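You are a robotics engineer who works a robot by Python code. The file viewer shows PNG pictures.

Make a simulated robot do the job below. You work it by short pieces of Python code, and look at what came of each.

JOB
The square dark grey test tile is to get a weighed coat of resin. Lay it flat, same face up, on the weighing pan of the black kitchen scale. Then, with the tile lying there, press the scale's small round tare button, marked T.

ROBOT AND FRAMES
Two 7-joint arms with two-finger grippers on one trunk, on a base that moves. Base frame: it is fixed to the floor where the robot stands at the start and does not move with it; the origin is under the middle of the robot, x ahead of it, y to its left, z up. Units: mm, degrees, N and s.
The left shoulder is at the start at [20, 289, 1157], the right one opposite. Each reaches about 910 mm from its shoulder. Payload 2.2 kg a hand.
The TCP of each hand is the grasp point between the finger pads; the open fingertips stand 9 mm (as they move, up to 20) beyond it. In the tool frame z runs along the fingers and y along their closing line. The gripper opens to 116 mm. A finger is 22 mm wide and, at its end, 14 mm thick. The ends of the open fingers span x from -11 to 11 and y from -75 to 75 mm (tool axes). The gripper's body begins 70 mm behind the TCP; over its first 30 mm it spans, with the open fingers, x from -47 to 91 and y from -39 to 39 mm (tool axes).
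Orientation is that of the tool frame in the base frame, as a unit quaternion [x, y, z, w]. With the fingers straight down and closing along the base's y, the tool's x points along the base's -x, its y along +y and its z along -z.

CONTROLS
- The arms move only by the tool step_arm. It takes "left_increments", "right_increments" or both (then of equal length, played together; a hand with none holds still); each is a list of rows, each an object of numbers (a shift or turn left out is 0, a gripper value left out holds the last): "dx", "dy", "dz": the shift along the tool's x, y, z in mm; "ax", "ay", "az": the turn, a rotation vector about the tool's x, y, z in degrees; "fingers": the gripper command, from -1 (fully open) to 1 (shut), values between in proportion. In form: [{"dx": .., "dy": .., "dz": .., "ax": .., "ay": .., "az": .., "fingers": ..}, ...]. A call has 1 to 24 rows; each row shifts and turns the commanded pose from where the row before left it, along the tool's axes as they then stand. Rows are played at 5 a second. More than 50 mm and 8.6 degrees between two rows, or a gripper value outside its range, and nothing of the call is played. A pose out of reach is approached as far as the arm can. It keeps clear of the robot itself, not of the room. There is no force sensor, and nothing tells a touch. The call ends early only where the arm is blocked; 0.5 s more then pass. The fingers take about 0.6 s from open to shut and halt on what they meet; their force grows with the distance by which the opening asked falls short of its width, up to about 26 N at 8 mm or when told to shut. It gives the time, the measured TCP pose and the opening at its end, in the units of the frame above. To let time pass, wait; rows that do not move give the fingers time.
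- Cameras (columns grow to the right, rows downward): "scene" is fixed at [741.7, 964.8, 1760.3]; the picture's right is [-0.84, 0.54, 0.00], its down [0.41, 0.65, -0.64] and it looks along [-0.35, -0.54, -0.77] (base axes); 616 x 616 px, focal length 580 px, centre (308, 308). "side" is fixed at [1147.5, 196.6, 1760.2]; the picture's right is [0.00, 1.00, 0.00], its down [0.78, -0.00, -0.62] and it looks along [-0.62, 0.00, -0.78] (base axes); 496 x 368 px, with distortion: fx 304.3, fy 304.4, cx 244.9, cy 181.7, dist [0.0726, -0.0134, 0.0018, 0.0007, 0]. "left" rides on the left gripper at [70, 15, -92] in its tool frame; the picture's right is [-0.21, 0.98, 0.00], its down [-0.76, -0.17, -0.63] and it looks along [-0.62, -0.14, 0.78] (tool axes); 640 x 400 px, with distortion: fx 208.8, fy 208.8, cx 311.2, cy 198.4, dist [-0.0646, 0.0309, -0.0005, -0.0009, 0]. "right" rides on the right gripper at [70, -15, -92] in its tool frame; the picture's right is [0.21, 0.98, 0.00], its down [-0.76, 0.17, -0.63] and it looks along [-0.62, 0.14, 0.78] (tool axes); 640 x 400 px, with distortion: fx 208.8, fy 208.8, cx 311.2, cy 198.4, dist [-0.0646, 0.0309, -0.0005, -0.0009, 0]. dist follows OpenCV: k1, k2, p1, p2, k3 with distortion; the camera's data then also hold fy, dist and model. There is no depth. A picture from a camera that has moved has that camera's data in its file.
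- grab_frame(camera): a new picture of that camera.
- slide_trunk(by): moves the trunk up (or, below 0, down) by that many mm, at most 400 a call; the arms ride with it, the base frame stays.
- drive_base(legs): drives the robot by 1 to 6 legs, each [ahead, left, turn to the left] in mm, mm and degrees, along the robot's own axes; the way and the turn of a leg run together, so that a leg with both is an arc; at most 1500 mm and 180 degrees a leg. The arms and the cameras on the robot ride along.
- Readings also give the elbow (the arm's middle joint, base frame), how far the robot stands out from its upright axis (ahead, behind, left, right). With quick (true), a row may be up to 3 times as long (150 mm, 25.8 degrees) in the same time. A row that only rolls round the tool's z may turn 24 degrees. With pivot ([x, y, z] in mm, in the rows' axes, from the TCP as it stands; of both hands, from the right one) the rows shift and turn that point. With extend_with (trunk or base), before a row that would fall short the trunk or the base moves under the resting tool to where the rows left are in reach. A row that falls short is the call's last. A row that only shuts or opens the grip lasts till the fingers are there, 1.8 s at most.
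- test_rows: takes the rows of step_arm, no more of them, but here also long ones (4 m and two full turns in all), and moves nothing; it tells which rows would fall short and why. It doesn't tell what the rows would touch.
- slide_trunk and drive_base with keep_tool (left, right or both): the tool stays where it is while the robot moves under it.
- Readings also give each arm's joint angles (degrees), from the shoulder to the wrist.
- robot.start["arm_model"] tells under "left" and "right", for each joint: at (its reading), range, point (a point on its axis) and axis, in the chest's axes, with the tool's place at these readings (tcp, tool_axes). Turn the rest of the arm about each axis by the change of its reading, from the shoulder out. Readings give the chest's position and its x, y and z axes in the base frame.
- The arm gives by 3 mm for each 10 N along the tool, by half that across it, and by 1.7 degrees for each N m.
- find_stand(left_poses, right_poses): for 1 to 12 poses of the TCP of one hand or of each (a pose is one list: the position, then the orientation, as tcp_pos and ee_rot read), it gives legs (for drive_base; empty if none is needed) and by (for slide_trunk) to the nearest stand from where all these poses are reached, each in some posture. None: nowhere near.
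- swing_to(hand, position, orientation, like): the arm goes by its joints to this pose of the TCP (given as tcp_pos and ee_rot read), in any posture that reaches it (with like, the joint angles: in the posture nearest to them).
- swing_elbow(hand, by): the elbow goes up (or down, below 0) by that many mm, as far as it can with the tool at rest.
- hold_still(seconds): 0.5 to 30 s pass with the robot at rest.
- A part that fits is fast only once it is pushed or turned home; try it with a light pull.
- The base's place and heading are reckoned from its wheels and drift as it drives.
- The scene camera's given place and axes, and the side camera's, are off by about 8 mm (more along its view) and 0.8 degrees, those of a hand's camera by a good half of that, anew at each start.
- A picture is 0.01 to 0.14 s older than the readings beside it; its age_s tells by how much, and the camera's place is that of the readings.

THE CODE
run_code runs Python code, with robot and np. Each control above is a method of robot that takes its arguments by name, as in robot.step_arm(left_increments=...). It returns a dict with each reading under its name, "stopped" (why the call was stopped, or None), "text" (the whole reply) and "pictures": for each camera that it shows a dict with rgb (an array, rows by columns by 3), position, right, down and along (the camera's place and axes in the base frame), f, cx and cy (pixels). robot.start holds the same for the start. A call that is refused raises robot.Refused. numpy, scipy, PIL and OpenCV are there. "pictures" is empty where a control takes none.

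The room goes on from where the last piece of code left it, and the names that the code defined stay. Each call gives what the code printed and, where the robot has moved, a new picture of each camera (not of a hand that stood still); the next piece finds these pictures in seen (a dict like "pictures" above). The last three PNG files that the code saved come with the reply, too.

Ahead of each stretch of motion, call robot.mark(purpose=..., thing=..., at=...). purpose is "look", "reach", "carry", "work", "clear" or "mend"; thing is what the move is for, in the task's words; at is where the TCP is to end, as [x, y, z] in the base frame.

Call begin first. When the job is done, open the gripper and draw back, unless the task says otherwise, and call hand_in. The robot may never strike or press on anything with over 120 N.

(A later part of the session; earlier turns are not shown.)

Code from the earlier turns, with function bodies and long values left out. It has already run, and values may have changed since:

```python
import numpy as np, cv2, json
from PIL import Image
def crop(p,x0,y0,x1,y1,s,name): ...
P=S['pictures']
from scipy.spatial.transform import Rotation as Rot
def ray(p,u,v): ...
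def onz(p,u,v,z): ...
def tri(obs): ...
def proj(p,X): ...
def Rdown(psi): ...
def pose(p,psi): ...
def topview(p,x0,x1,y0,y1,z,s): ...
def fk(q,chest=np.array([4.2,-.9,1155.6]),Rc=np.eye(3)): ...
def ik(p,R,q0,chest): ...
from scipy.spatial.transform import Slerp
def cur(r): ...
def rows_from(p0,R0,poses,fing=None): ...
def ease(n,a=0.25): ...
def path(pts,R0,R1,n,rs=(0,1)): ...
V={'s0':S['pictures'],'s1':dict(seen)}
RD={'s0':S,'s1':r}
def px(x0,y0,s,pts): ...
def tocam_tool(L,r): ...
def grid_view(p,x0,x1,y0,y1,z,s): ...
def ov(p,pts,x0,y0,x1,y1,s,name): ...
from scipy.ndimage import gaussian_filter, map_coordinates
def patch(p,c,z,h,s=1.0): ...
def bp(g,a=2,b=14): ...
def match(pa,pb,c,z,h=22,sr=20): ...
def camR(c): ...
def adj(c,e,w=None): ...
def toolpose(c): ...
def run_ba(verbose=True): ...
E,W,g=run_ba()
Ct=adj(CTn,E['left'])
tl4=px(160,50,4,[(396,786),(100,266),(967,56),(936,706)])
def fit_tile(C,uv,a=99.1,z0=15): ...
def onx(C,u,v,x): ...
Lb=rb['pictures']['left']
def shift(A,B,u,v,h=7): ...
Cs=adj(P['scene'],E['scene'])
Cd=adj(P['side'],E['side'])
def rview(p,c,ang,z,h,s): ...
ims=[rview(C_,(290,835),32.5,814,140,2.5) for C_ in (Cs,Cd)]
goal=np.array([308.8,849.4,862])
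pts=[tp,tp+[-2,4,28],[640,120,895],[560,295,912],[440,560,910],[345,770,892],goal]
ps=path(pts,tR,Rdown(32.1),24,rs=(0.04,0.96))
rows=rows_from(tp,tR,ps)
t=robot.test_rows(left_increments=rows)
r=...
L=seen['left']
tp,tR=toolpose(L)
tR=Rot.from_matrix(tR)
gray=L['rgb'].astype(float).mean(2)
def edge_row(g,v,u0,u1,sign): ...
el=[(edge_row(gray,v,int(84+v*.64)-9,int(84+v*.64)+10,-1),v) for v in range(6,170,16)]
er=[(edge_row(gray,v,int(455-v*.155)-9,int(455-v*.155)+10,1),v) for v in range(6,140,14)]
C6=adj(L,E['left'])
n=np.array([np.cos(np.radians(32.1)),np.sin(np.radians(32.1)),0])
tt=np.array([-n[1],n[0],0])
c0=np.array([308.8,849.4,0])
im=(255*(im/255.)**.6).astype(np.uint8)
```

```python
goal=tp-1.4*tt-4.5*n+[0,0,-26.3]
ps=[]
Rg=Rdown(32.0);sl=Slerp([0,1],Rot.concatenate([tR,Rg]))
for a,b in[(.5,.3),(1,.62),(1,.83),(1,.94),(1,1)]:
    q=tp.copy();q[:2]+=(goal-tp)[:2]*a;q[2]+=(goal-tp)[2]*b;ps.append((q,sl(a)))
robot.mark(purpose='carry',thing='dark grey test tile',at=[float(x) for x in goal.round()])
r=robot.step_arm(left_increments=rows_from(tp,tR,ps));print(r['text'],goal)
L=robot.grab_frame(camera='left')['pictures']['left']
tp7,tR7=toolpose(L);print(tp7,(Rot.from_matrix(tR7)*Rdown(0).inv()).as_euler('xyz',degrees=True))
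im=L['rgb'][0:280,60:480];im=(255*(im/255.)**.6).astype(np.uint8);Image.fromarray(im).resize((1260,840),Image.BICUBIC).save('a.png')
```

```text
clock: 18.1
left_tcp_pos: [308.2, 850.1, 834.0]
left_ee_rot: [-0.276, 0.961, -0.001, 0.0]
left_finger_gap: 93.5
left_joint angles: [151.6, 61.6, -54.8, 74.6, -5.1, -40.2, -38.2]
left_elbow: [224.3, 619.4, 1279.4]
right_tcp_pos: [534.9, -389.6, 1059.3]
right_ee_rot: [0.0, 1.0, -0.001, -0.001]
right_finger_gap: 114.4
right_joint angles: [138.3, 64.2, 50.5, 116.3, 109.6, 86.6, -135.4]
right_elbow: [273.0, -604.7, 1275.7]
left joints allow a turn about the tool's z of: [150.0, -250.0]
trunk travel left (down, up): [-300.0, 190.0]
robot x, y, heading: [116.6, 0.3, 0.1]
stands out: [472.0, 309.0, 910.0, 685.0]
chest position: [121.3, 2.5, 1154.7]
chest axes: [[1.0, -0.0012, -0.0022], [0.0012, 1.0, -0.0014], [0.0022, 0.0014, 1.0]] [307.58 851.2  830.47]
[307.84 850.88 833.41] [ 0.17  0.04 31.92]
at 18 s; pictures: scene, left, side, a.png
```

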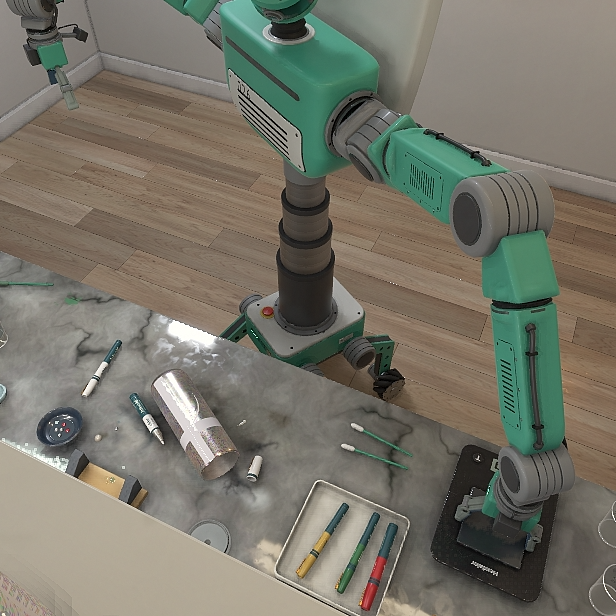

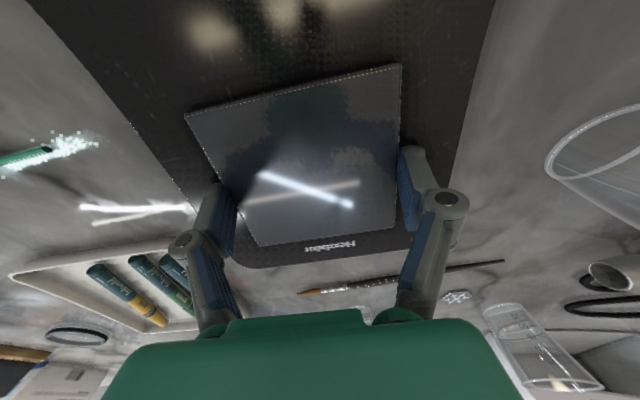

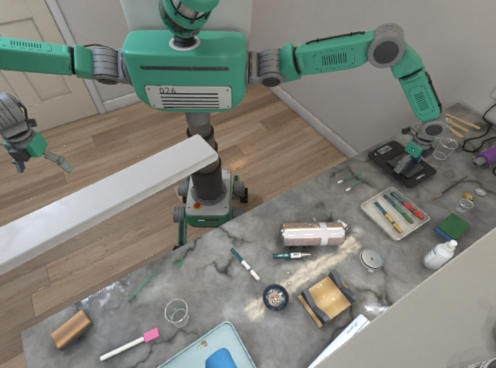

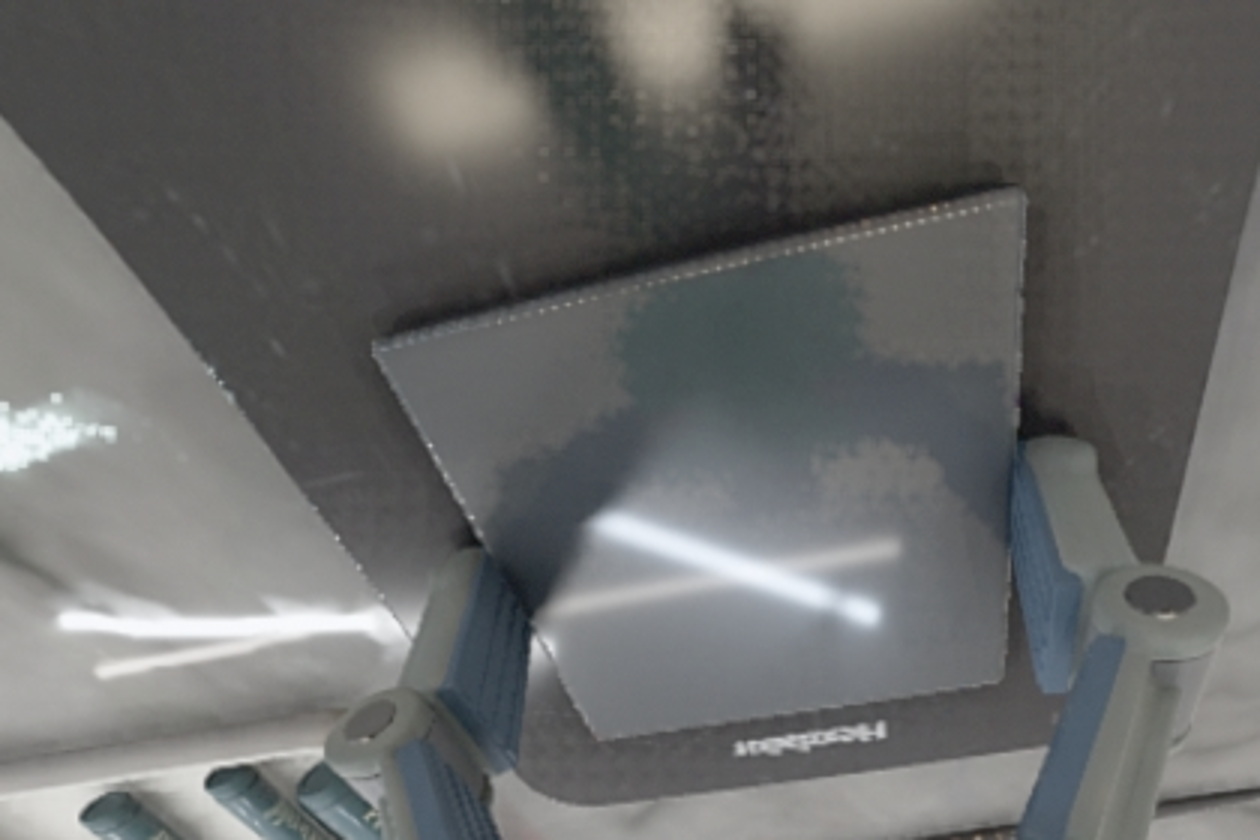

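```python
V['s7']=dict(left=L);RD['s7']=r
pc,Rc_=goal.copy(),Rg     # commanded pose, in the measured frame
Rb=Rdown(32.0)*Rot.from_euler('y',-15,degrees=True)
btn=np.array([248.2,747.2,815.])
hov=btn+[0,0,28]-Rb.apply([10,0,18]);print(hov)
ps1=[(pc+[0,0,1.5],Rc_),(pc+[0,0,2],Rc_),(pc+[0,0,2],Rc_),(pc+[0,0,2],Rc_)]
f1=[-0.62,-0.8,-0.92,-0.92]
st=ps1[-1][0]
ps2=path([st,st+[0,0,22],st+[-14,-22,44],(st+hov)/2+[-12,-18,34],hov],Rc_,Rb,9,rs=(0.15,0.95))
f2=[-0.92,-0.92,-0.92,-0.5,0,0.5,1,1,1]
rows=rows_from(pc,Rc_,ps1+ps2,fing=f1+f2);print(np.array([q[0] for q in ps2]))
t=robot.test_rows(left_increments=rows);print(t['text'])
if 'every row is in reach' in t['text']:
    robot.mark(purpose='clear',thing='dark grey test tile',at=[float(x) for x in (st+[0,0,22]).round()])
    r=robot.step_arm(left_increments=rows[:4]);print(r['left_finger_gap'],r['stopped'])
    if r['left_finger_gap']>103:
        robot.mark(purpose='reach',thing='tare button T',at=[float(x) for x in hov.round()])
        r=robot.step_arm(left_increments=rows[4:])
    print(r['text'])
```

```text
[252.44 749.85 862.97]
[[307.58 851.2  841.24]
 [307.02 850.35 858.62]
 [299.17 838.2  872.15]
 [289.29 821.89 878.04]
 [279.56 804.47 880.52]
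 [270.16 786.74 881.67]
 [261.46 769.31 877.96]
 [255.22 756.03 868.46]
 [252.44 749.85 862.97]]
every row is in reach
109.2 None
clock: 22.8
left_tcp_pos: [251.3, 745.5, 862.4]
left_ee_rot: [-0.271, 0.954, 0.039, 0.125]
left_finger_gap: 0.3
left_joint angles: [170.3, 48.0, -77.0, 112.6, 53.2, -14.0, -101.0]
left_elbow: [181.9, 578.1, 1376.7]
right_tcp_pos: [535.2, -389.6, 1058.7]
right_ee_rot: [0.0, 1.0, -0.001, -0.001]
right_finger_gap: 114.4
right_joint angles: [138.1, 64.1, 50.5, 116.4, 109.5, 86.4, -135.3]
right_elbow: [274.2, -604.9, 1279.8]
left joints allow a turn about the tool's z of: [70.0, -290.0]
trunk travel left (down, up): [-300.0, 190.0]
robot x, y, heading: [116.6, 0.3, 0.1]
stands out: [472.0, 310.0, 780.0, 685.0]
chest position: [119.4, 0.9, 1156.3]
chest axes: [[1.0, -0.0012, -0.0021], [0.0012, 1.0, -0.0011], [0.0021, 0.0011, 1.0]]
at 23 s; pictures: scene, left, side
```

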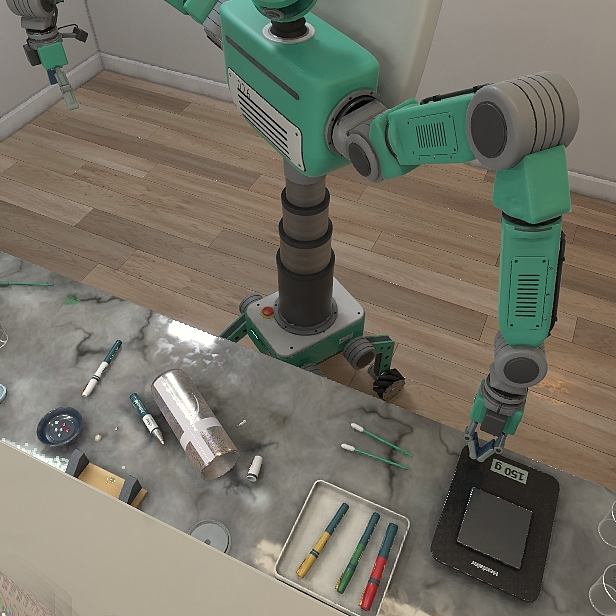

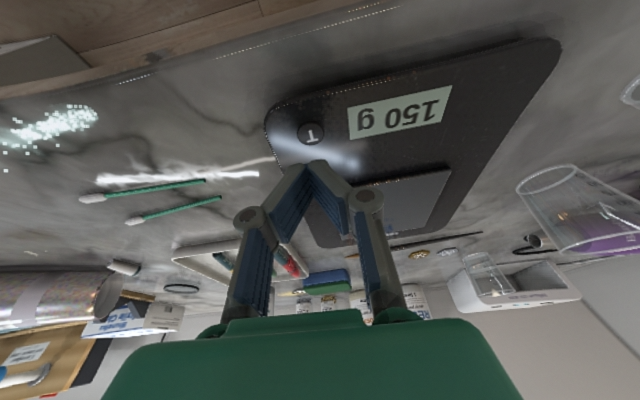

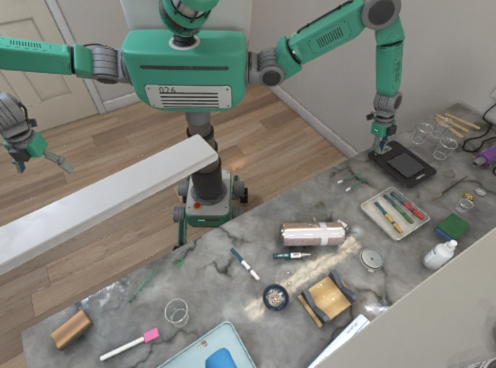

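```python
L=robot.grab_frame(camera='left')['pictures']['left'];V['s8']=dict(seen,left=L);RD['s8']=r
tp,tR=toolpose(L);tR=Rot.from_matrix(tR);print(tp,(tR*Rb.inv()).as_rotvec(degrees=True))
def gcrop(p,x0,y0,x1,y1,s,name,gm=.6):
    im=(255*(p['rgb'][y0:y1,x0:x1]/255.)**gm).astype(np.uint8);Image.fromarray(im).resize(((x1-x0)*s,(y1-y0)*s),Image.BICUBIC).save(name)
gcrop(L,255,100,375,220,9,'a.png')
gcrop(seen['scene'],450,410,540,500,11,'b.png')
C8=adj(L,E['left'])
im=rview(C8,(290,835),32.5,814,140,3);Image.fromarray((255*(im/255.)**.6).astype(np.uint8)).save('c.png')
```

```text
[251.41 745.88 863.1 ] [ 0.38  0.2  -0.28]
at 23 s; pictures: a.png, b.png, c.png
```

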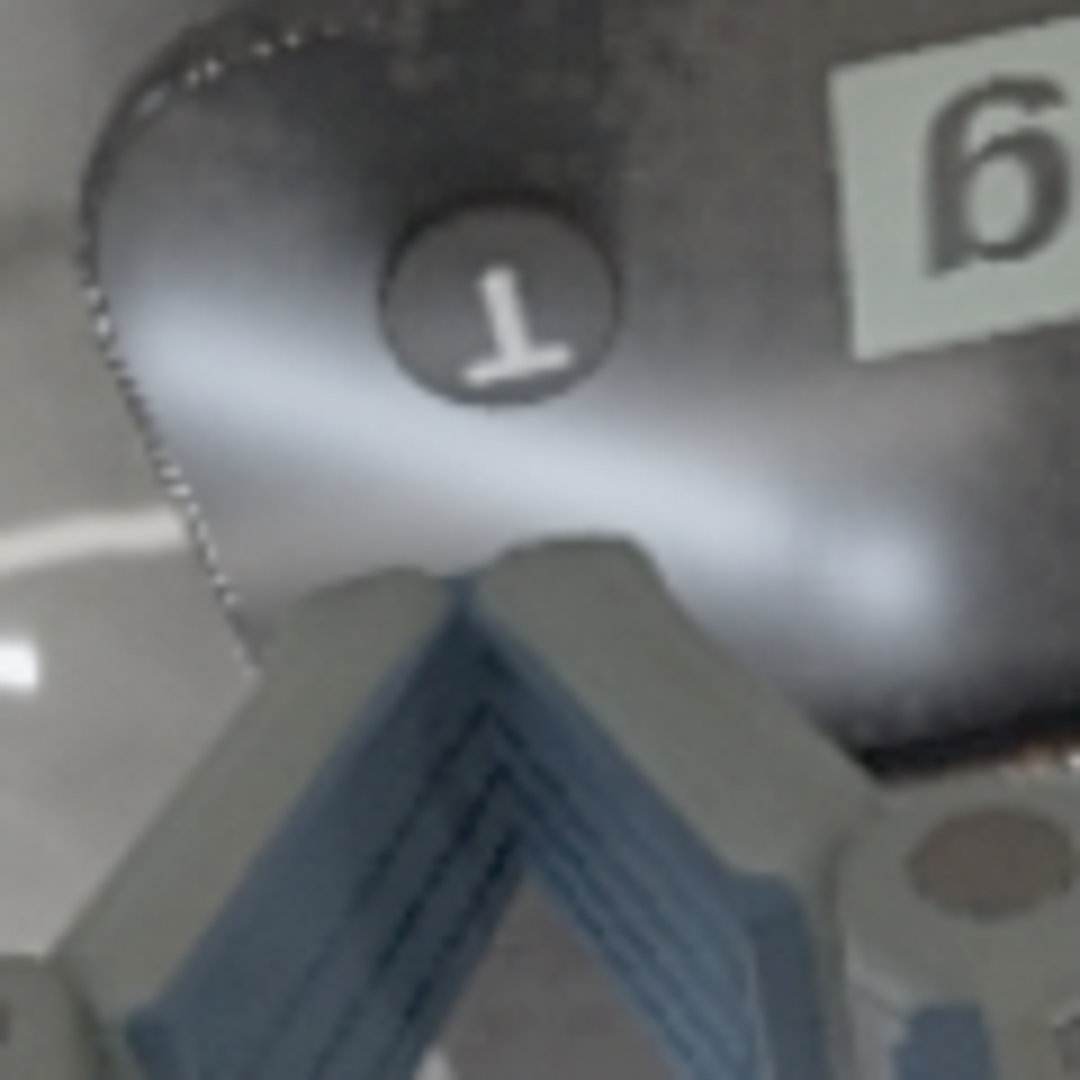

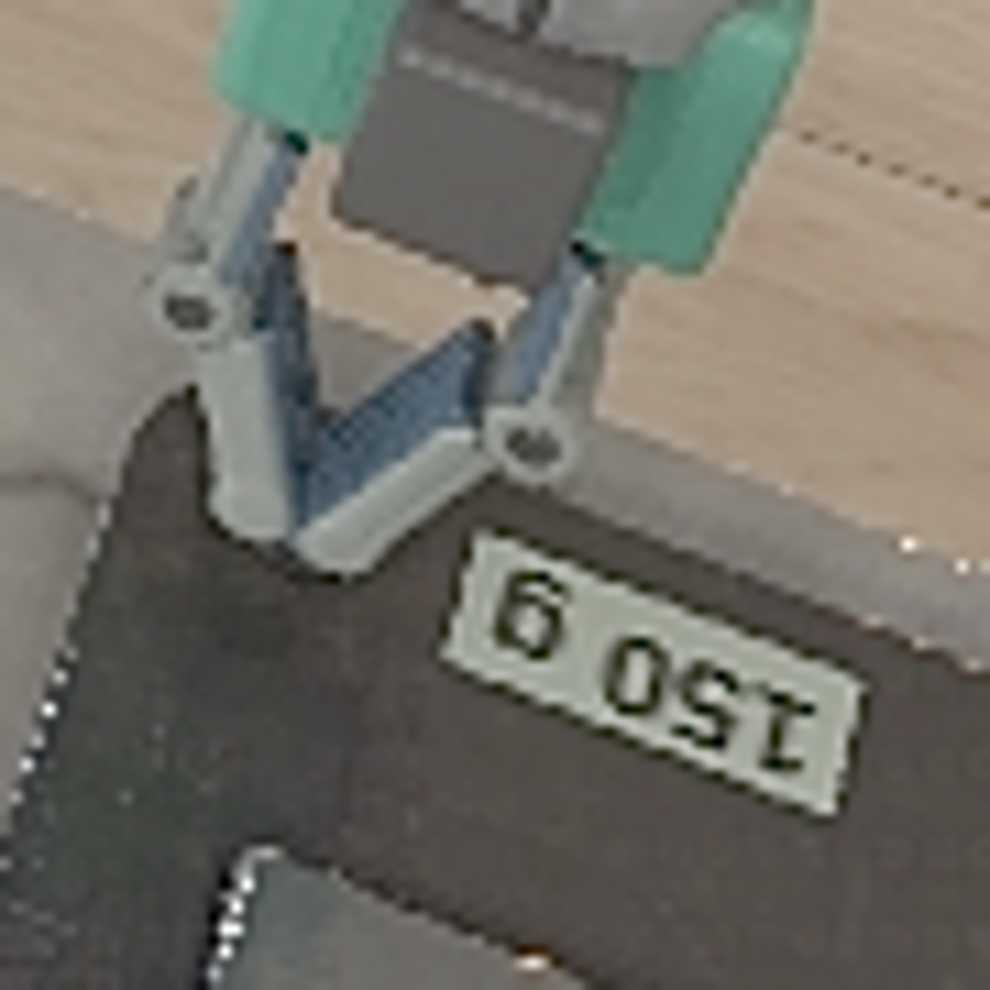

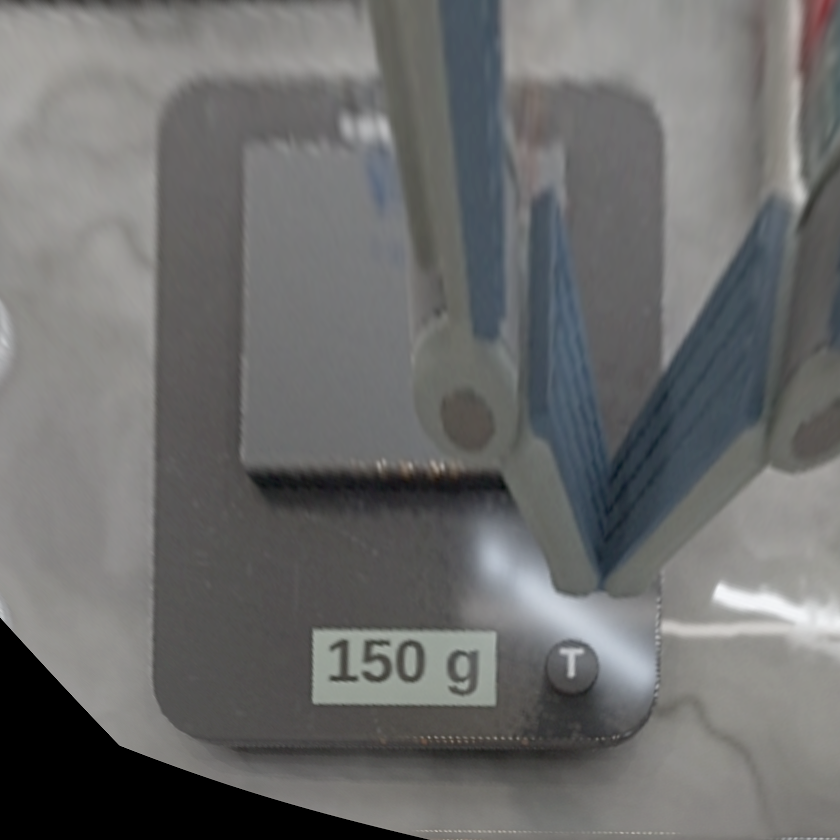

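```python
tipL,tipM,tipR=[onx(Ct,*uv,10.5) for uv in px(255,100,9,[(400,567),(460,577),(560,537)])]
print(tipL,tipM,tipR,[onx(Ct,*uv,10.5) for uv in px(255,100,9,[(305,598),(635,540)])])
bq=px(255,100,9,[(501,305),(387,305),(615,305),(505,204),(497,406)])
B=np.array([onz(C8,u,v,816) for u,v in bq]);print(B,np.linalg.norm(B[1]-B[2]),np.linalg.norm(B[3]-B[4]))
print('display width check',np.linalg.norm(onz(C8,346.8,107.3,814)-onz(C8,452,85,814)))
print(tri([(C8,*bq[0]),(Cs,410+342/5-.5,420+190/5-.5)]))
edge=(tipL+tipR)/2;cw=tp+tR.apply(edge);print(edge,cw)
tgt=B[0]-1.0*n
d=tgt-cw;print(d)
ps=[(tp+[d[0]*a,d[1]*a,z],tR) for a,z in[(.7,d[2]*.35),(1,d[2]*.68),(1,d[2]+3),(1,d[2]-1.5),(1,d[2]-4.5),(1,d[2]-4.5),(1,d[2]-4.5),(1,d[2]+4),(1,d[2]+20),(1,d[2]+32)]]
rows=rows_from(tp,tR,ps);print(robot.test_rows(left_increments=rows)['text'],ps[4][0])
```

```text
[10.5  -3.98 18.6 ] [10.5  -0.02 15.83] [10.5   6.36 18.43] [array([ 10.5 , -10.1 ,  17.01]), array([10.5 , 11.  , 16.22])]
[[246.09 747.45 816.  ]
 [248.5  739.6  816.  ]
 [243.65 755.37 816.  ]
 [238.18 744.92 816.  ]
 [254.83 750.25 816.  ]] 16.492066664677473 17.48160523885515
display width check 61.00437024229116
(array([246.44, 747.1 , 815.77]), [0.5, 0.5])
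[10.5   1.19 18.51] [246.17 744.22 842.5 ]
[ -0.92   2.7  -26.5 ]
every row is in reach [250.5  748.58 832.09]
at 23 s; pictures: scene, side
```

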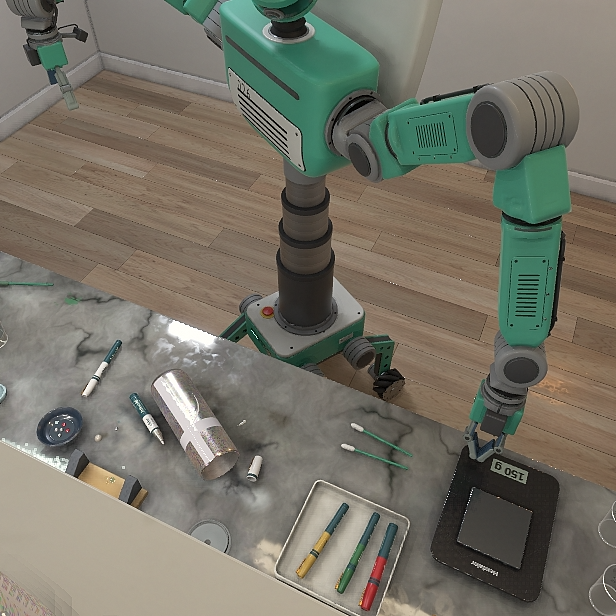

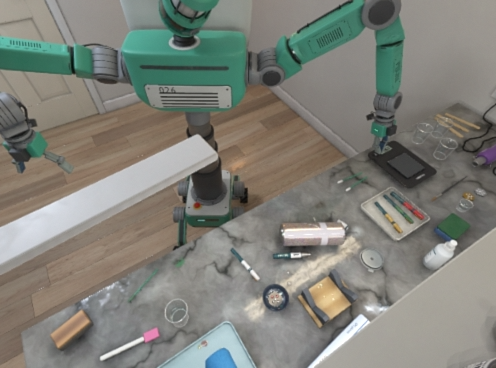

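```python
cw=tp+tR.apply([10.5,0.2,18.5]);d=tgt-cw;print(d)
ps=[(tp+[d[0]*a,d[1]*a,z],tR) for a,z in[(.7,d[2]*.35),(1,d[2]*.68),(1,d[2]+3),(1,d[2]-1.5),(1,d[2]-4.5),(1,d[2]-4.5),(1,d[2]-4.5),(1,d[2]+3),(1,d[2]+16),(1,d[2]+26)]]
robot.mark(purpose='work',thing='tare button T',at=[float(x) for x in ps[4][0].round()])
r=robot.step_arm(left_increments=rows_from(tp,tR,ps));print(r['text'])
L=robot.grab_frame(camera='left')['pictures']['left']
gcrop(L,240,20,580,260,3,'a.png')
```

```text
[ -1.44   3.54 -26.51]
clock: 25.2
left_tcp_pos: [252.7, 749.7, 864.3]
left_ee_rot: [-0.27, 0.954, 0.039, 0.125]
left_finger_gap: 0.3
left_joint angles: [161.2, 46.5, -75.1, 111.7, 66.3, -20.4, -110.4]
left_elbow: [222.4, 574.6, 1367.0]
right_tcp_pos: [535.4, -389.8, 1058.7]
right_ee_rot: [0.0, 1.0, -0.001, -0.001]
right_finger_gap: 114.4
right_joint angles: [138.2, 64.1, 50.5, 116.4, 109.5, 86.5, -135.3]
right_elbow: [274.1, -605.1, 1276.9]
left joints allow a turn about the tool's z of: [70.0, -290.0]
trunk travel left (down, up): [-300.0, 190.0]
robot x, y, heading: [116.6, 0.3, 0.1]
stands out: [473.0, 309.0, 784.0, 685.0]
chest position: [121.1, 2.1, 1156.8]
chest axes: [[1.0, -0.0012, -0.0023], [0.0012, 1.0, -0.0011], [0.0024, 0.0011, 1.0]]
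at 25 s; pictures: scene, left, side, a.png
```

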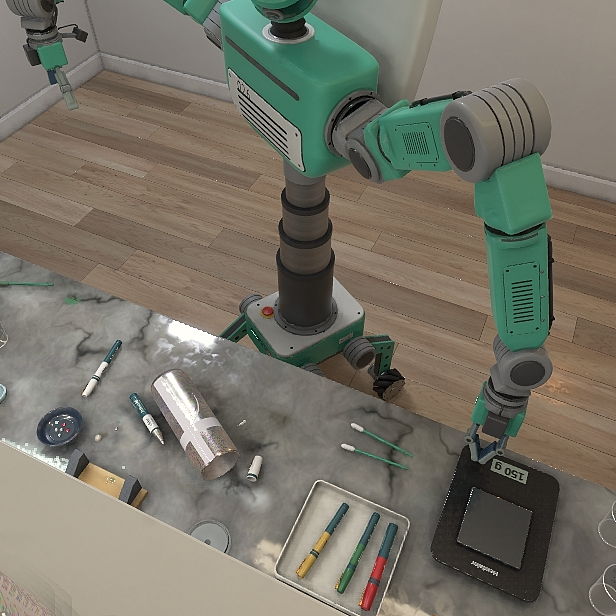

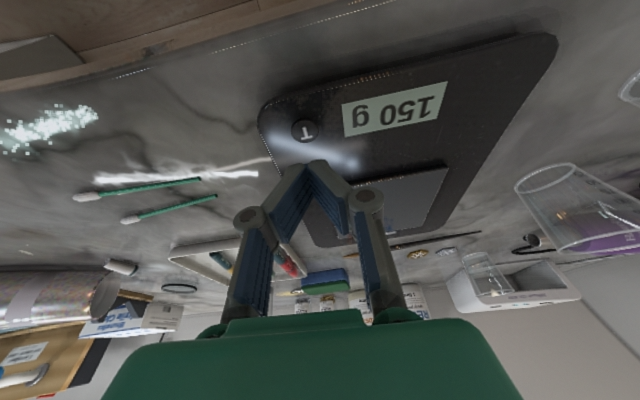

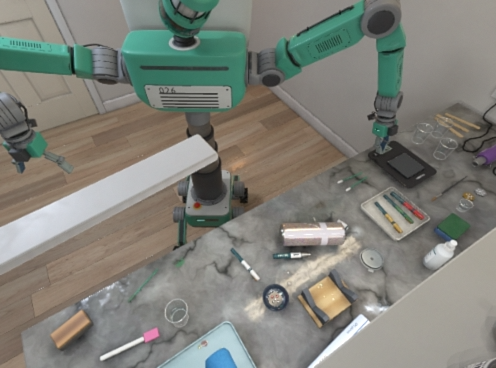

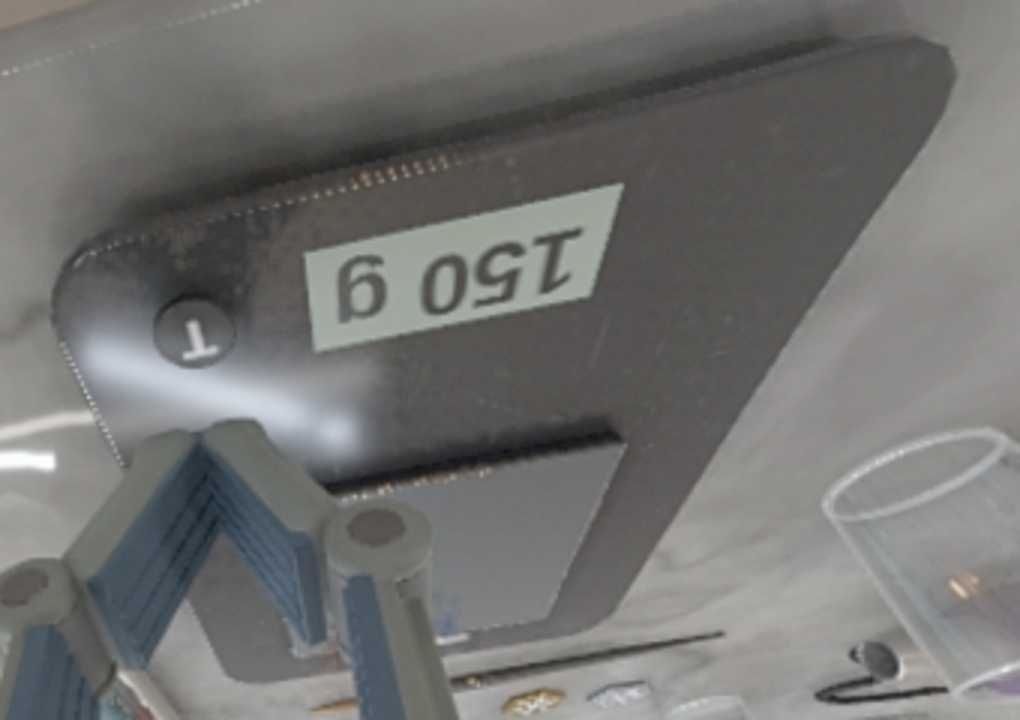

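```python
r=robot.hold_still(seconds=2)
L=robot.grab_frame(camera='left')['pictures']['left']
gcrop(L,240,20,580,260,3,'a.png')
tp,tR=toolpose(L);tR=Rot.from_matrix(tR);print(tp,r['left_tcp_pos'],tp+tR.apply([10.5,.2,18.5]))
C9=adj(L,E['left']);print(onz(C9,240+196/3-.5,20+333/3-.5,816))
```

```text
[251.7  749.64 862.88] [252.4, 749.8, 864.2] [246.91 747.15 842.3 ]
[245.03 747.17 816.  ]
at 27 s; pictures: scene, side, a.png
```

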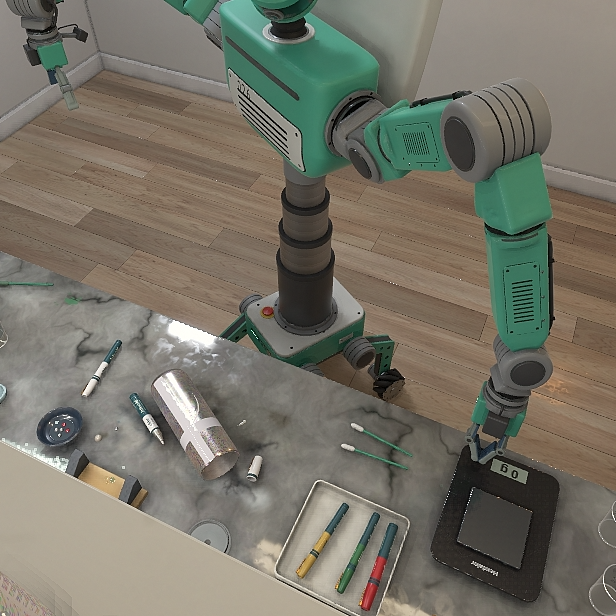

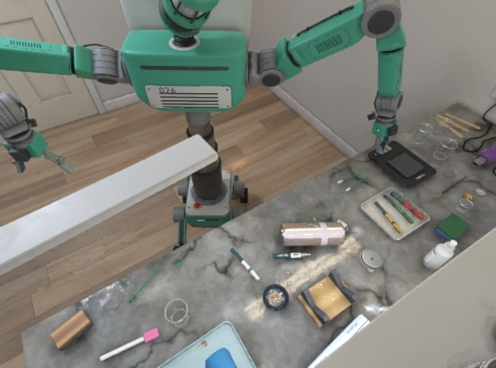

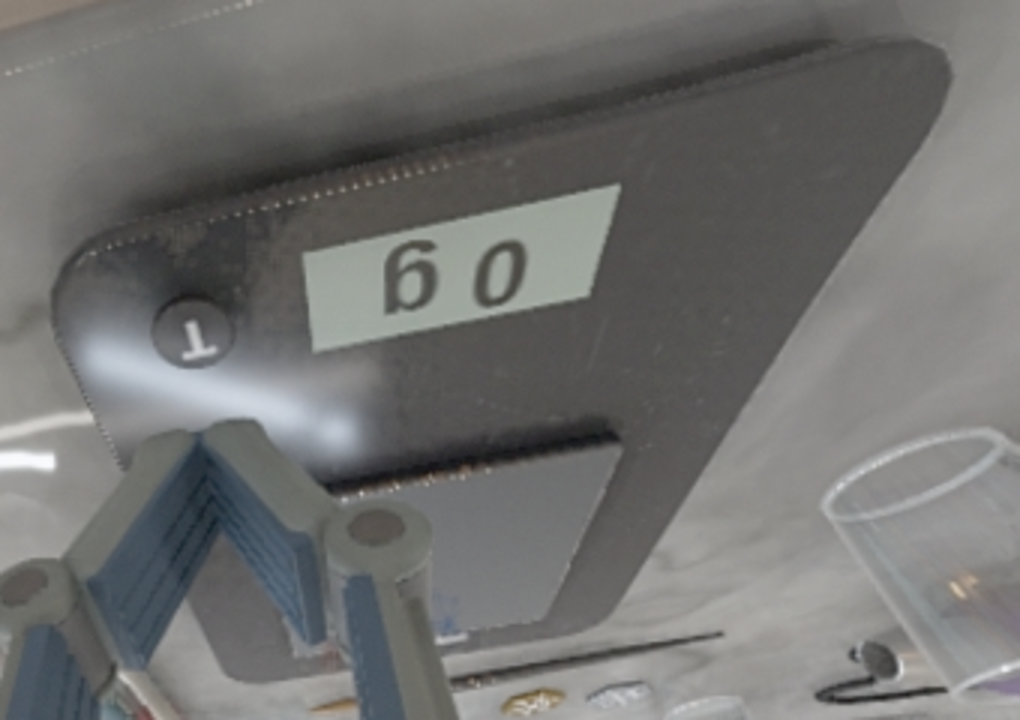

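```python
goal=np.array([300,660,1000.])
ps=path([tp,tp+[4,-8,50],goal],tR,Rdown(25),7,rs=(0.1,1))
rows=rows_from(tp,tR,ps,fing=[1,0.5,0,-0.5,-1,-1,-1])
t=robot.test_rows(left_increments=rows);print(t['text'])
if 'every row is in reach' in t['text']:
    robot.mark(purpose='clear',thing='tare button T',at=[300,660,1000])
    r=robot.step_arm(left_increments=rows);print(r['text'])
Sg=robot.grab_frame(camera='scene')['pictures']['scene'];Sd=robot.grab_frame(camera='side')['pictures']['side']
gcrop(Sg,410,420,616,616,5,'a.png')
df=np.abs(Sd['rgb'].astype(int)-P['side']['rgb'].astype(int)).clip(0,85).astype(np.uint8)*3
Image.fromarray(np.hstack([Sd['rgb'],df])).resize((1488,552)).save('b.png')
```

```text
every row is in reach
clock: 29.7
left_tcp_pos: [298.3, 660.2, 1000.3]
left_ee_rot: [-0.219, 0.976, -0.004, 0.003]
left_finger_gap: 114.2
left_joint angles: [138.6, 13.5, -76.3, 119.6, 52.3, -50.3, -87.6]
left_elbow: [373.2, 404.3, 1410.1]
right_tcp_pos: [534.9, -389.6, 1057.8]
right_ee_rot: [0.0, 1.0, -0.001, -0.001]
right_finger_gap: 114.4
right_joint angles: [138.3, 64.2, 50.5, 116.5, 109.5, 86.5, -135.2]
right_elbow: [271.5, -608.3, 1276.7]
left joints allow a turn about the tool's z of: [130.0, -270.0]
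trunk travel left (down, up): [-300.0, 190.0]
robot x, y, heading: [116.6, 0.4, 0.1]
stands out: [472.0, 310.0, 733.0, 687.0]
chest position: [121.7, 1.8, 1155.6]
chest axes: [[1.0, -0.0013, -0.0028], [0.0013, 1.0, 0.0], [0.0028, 0.0, 1.0]]
at 30 s; pictures: scene, left, side, a.png, b.png
```

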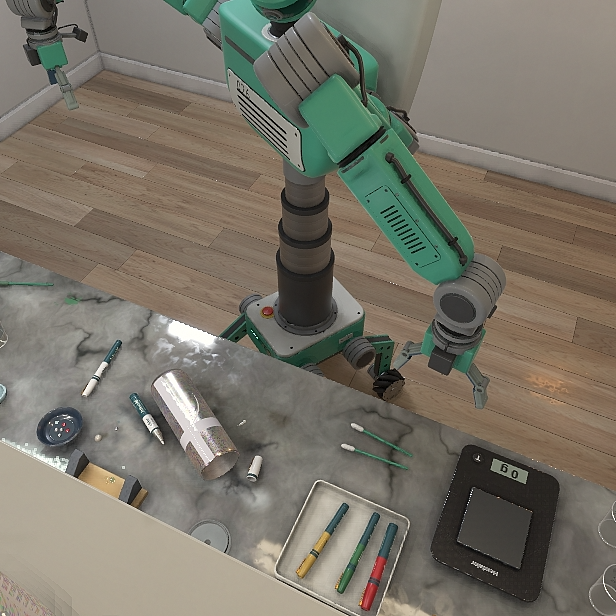

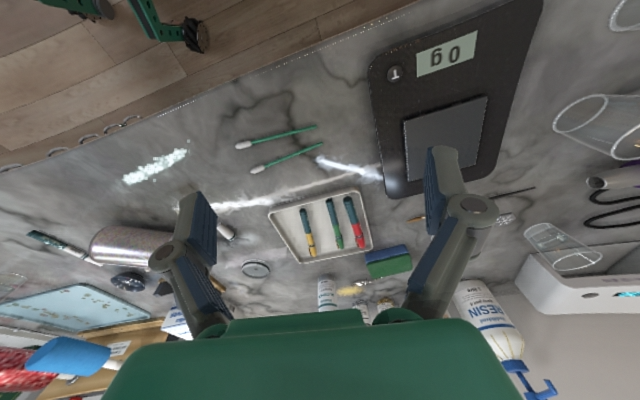

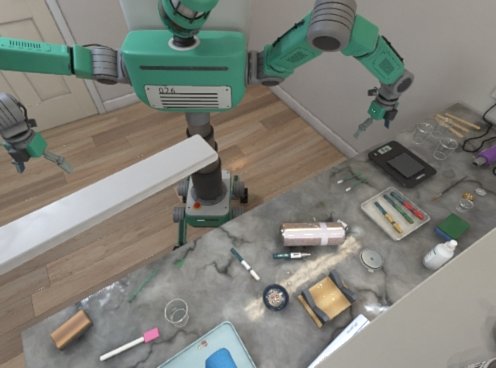

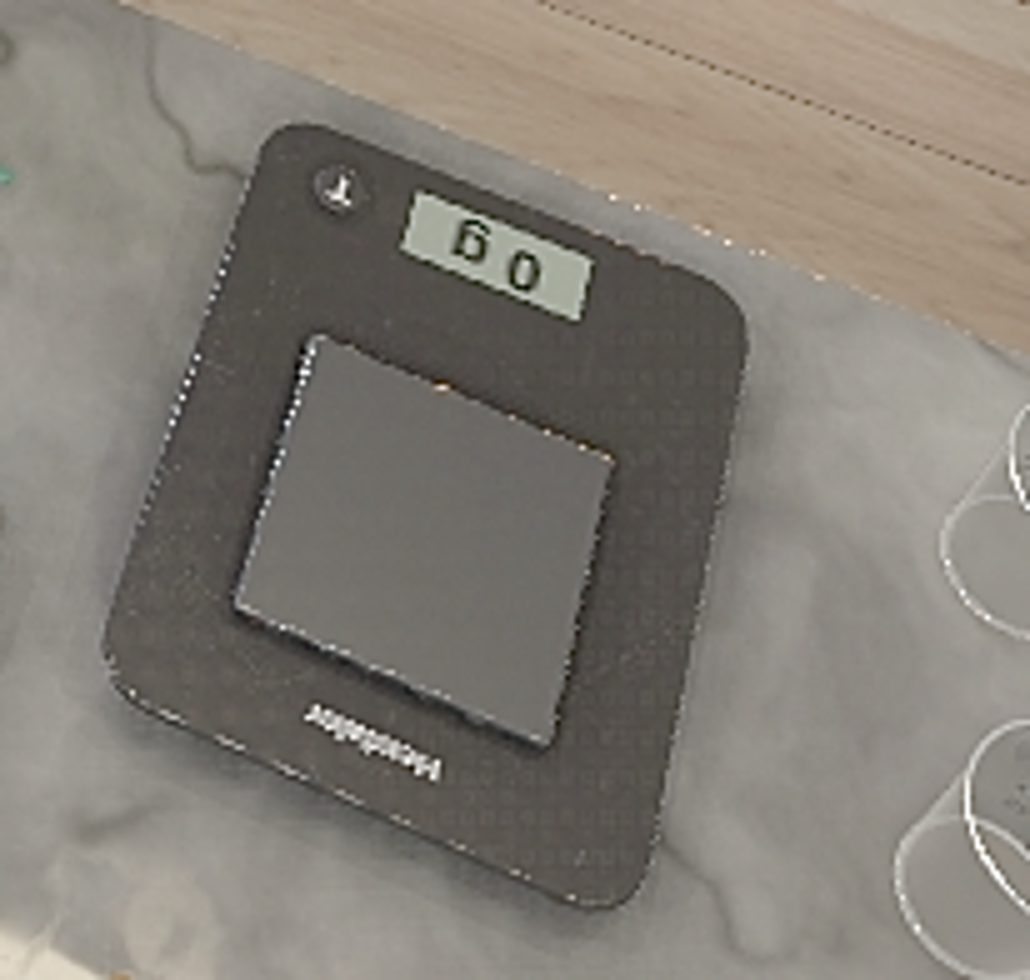

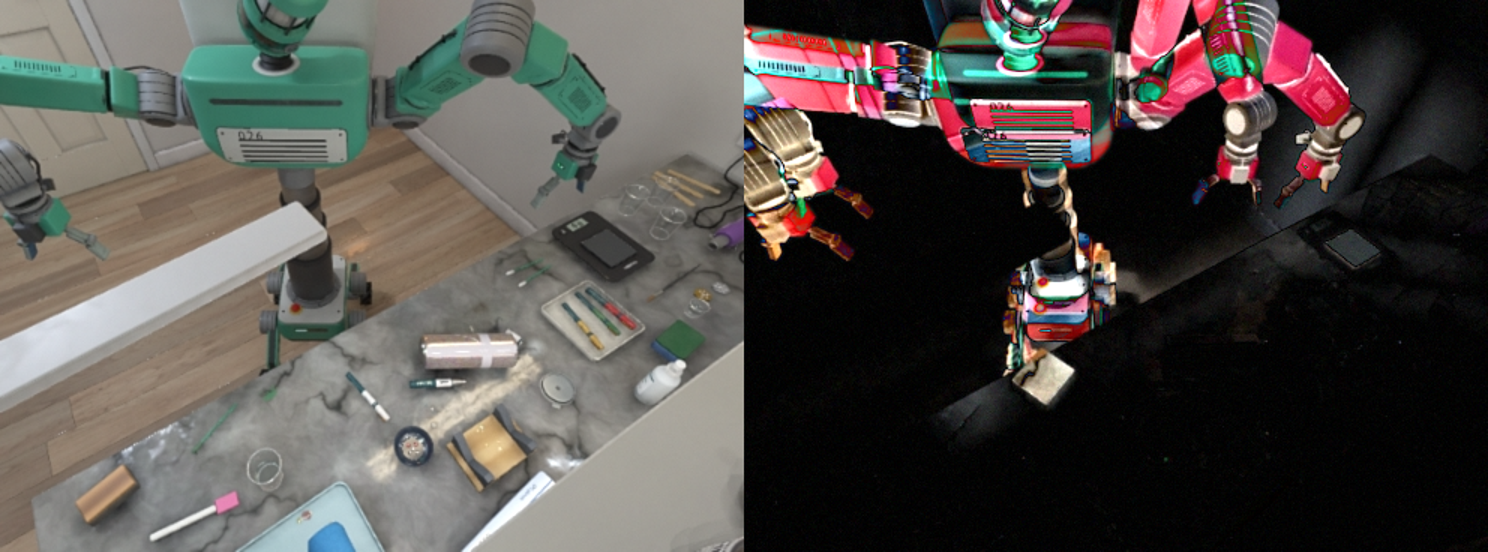

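Request:
hand_in()

```text
Handed in.
```

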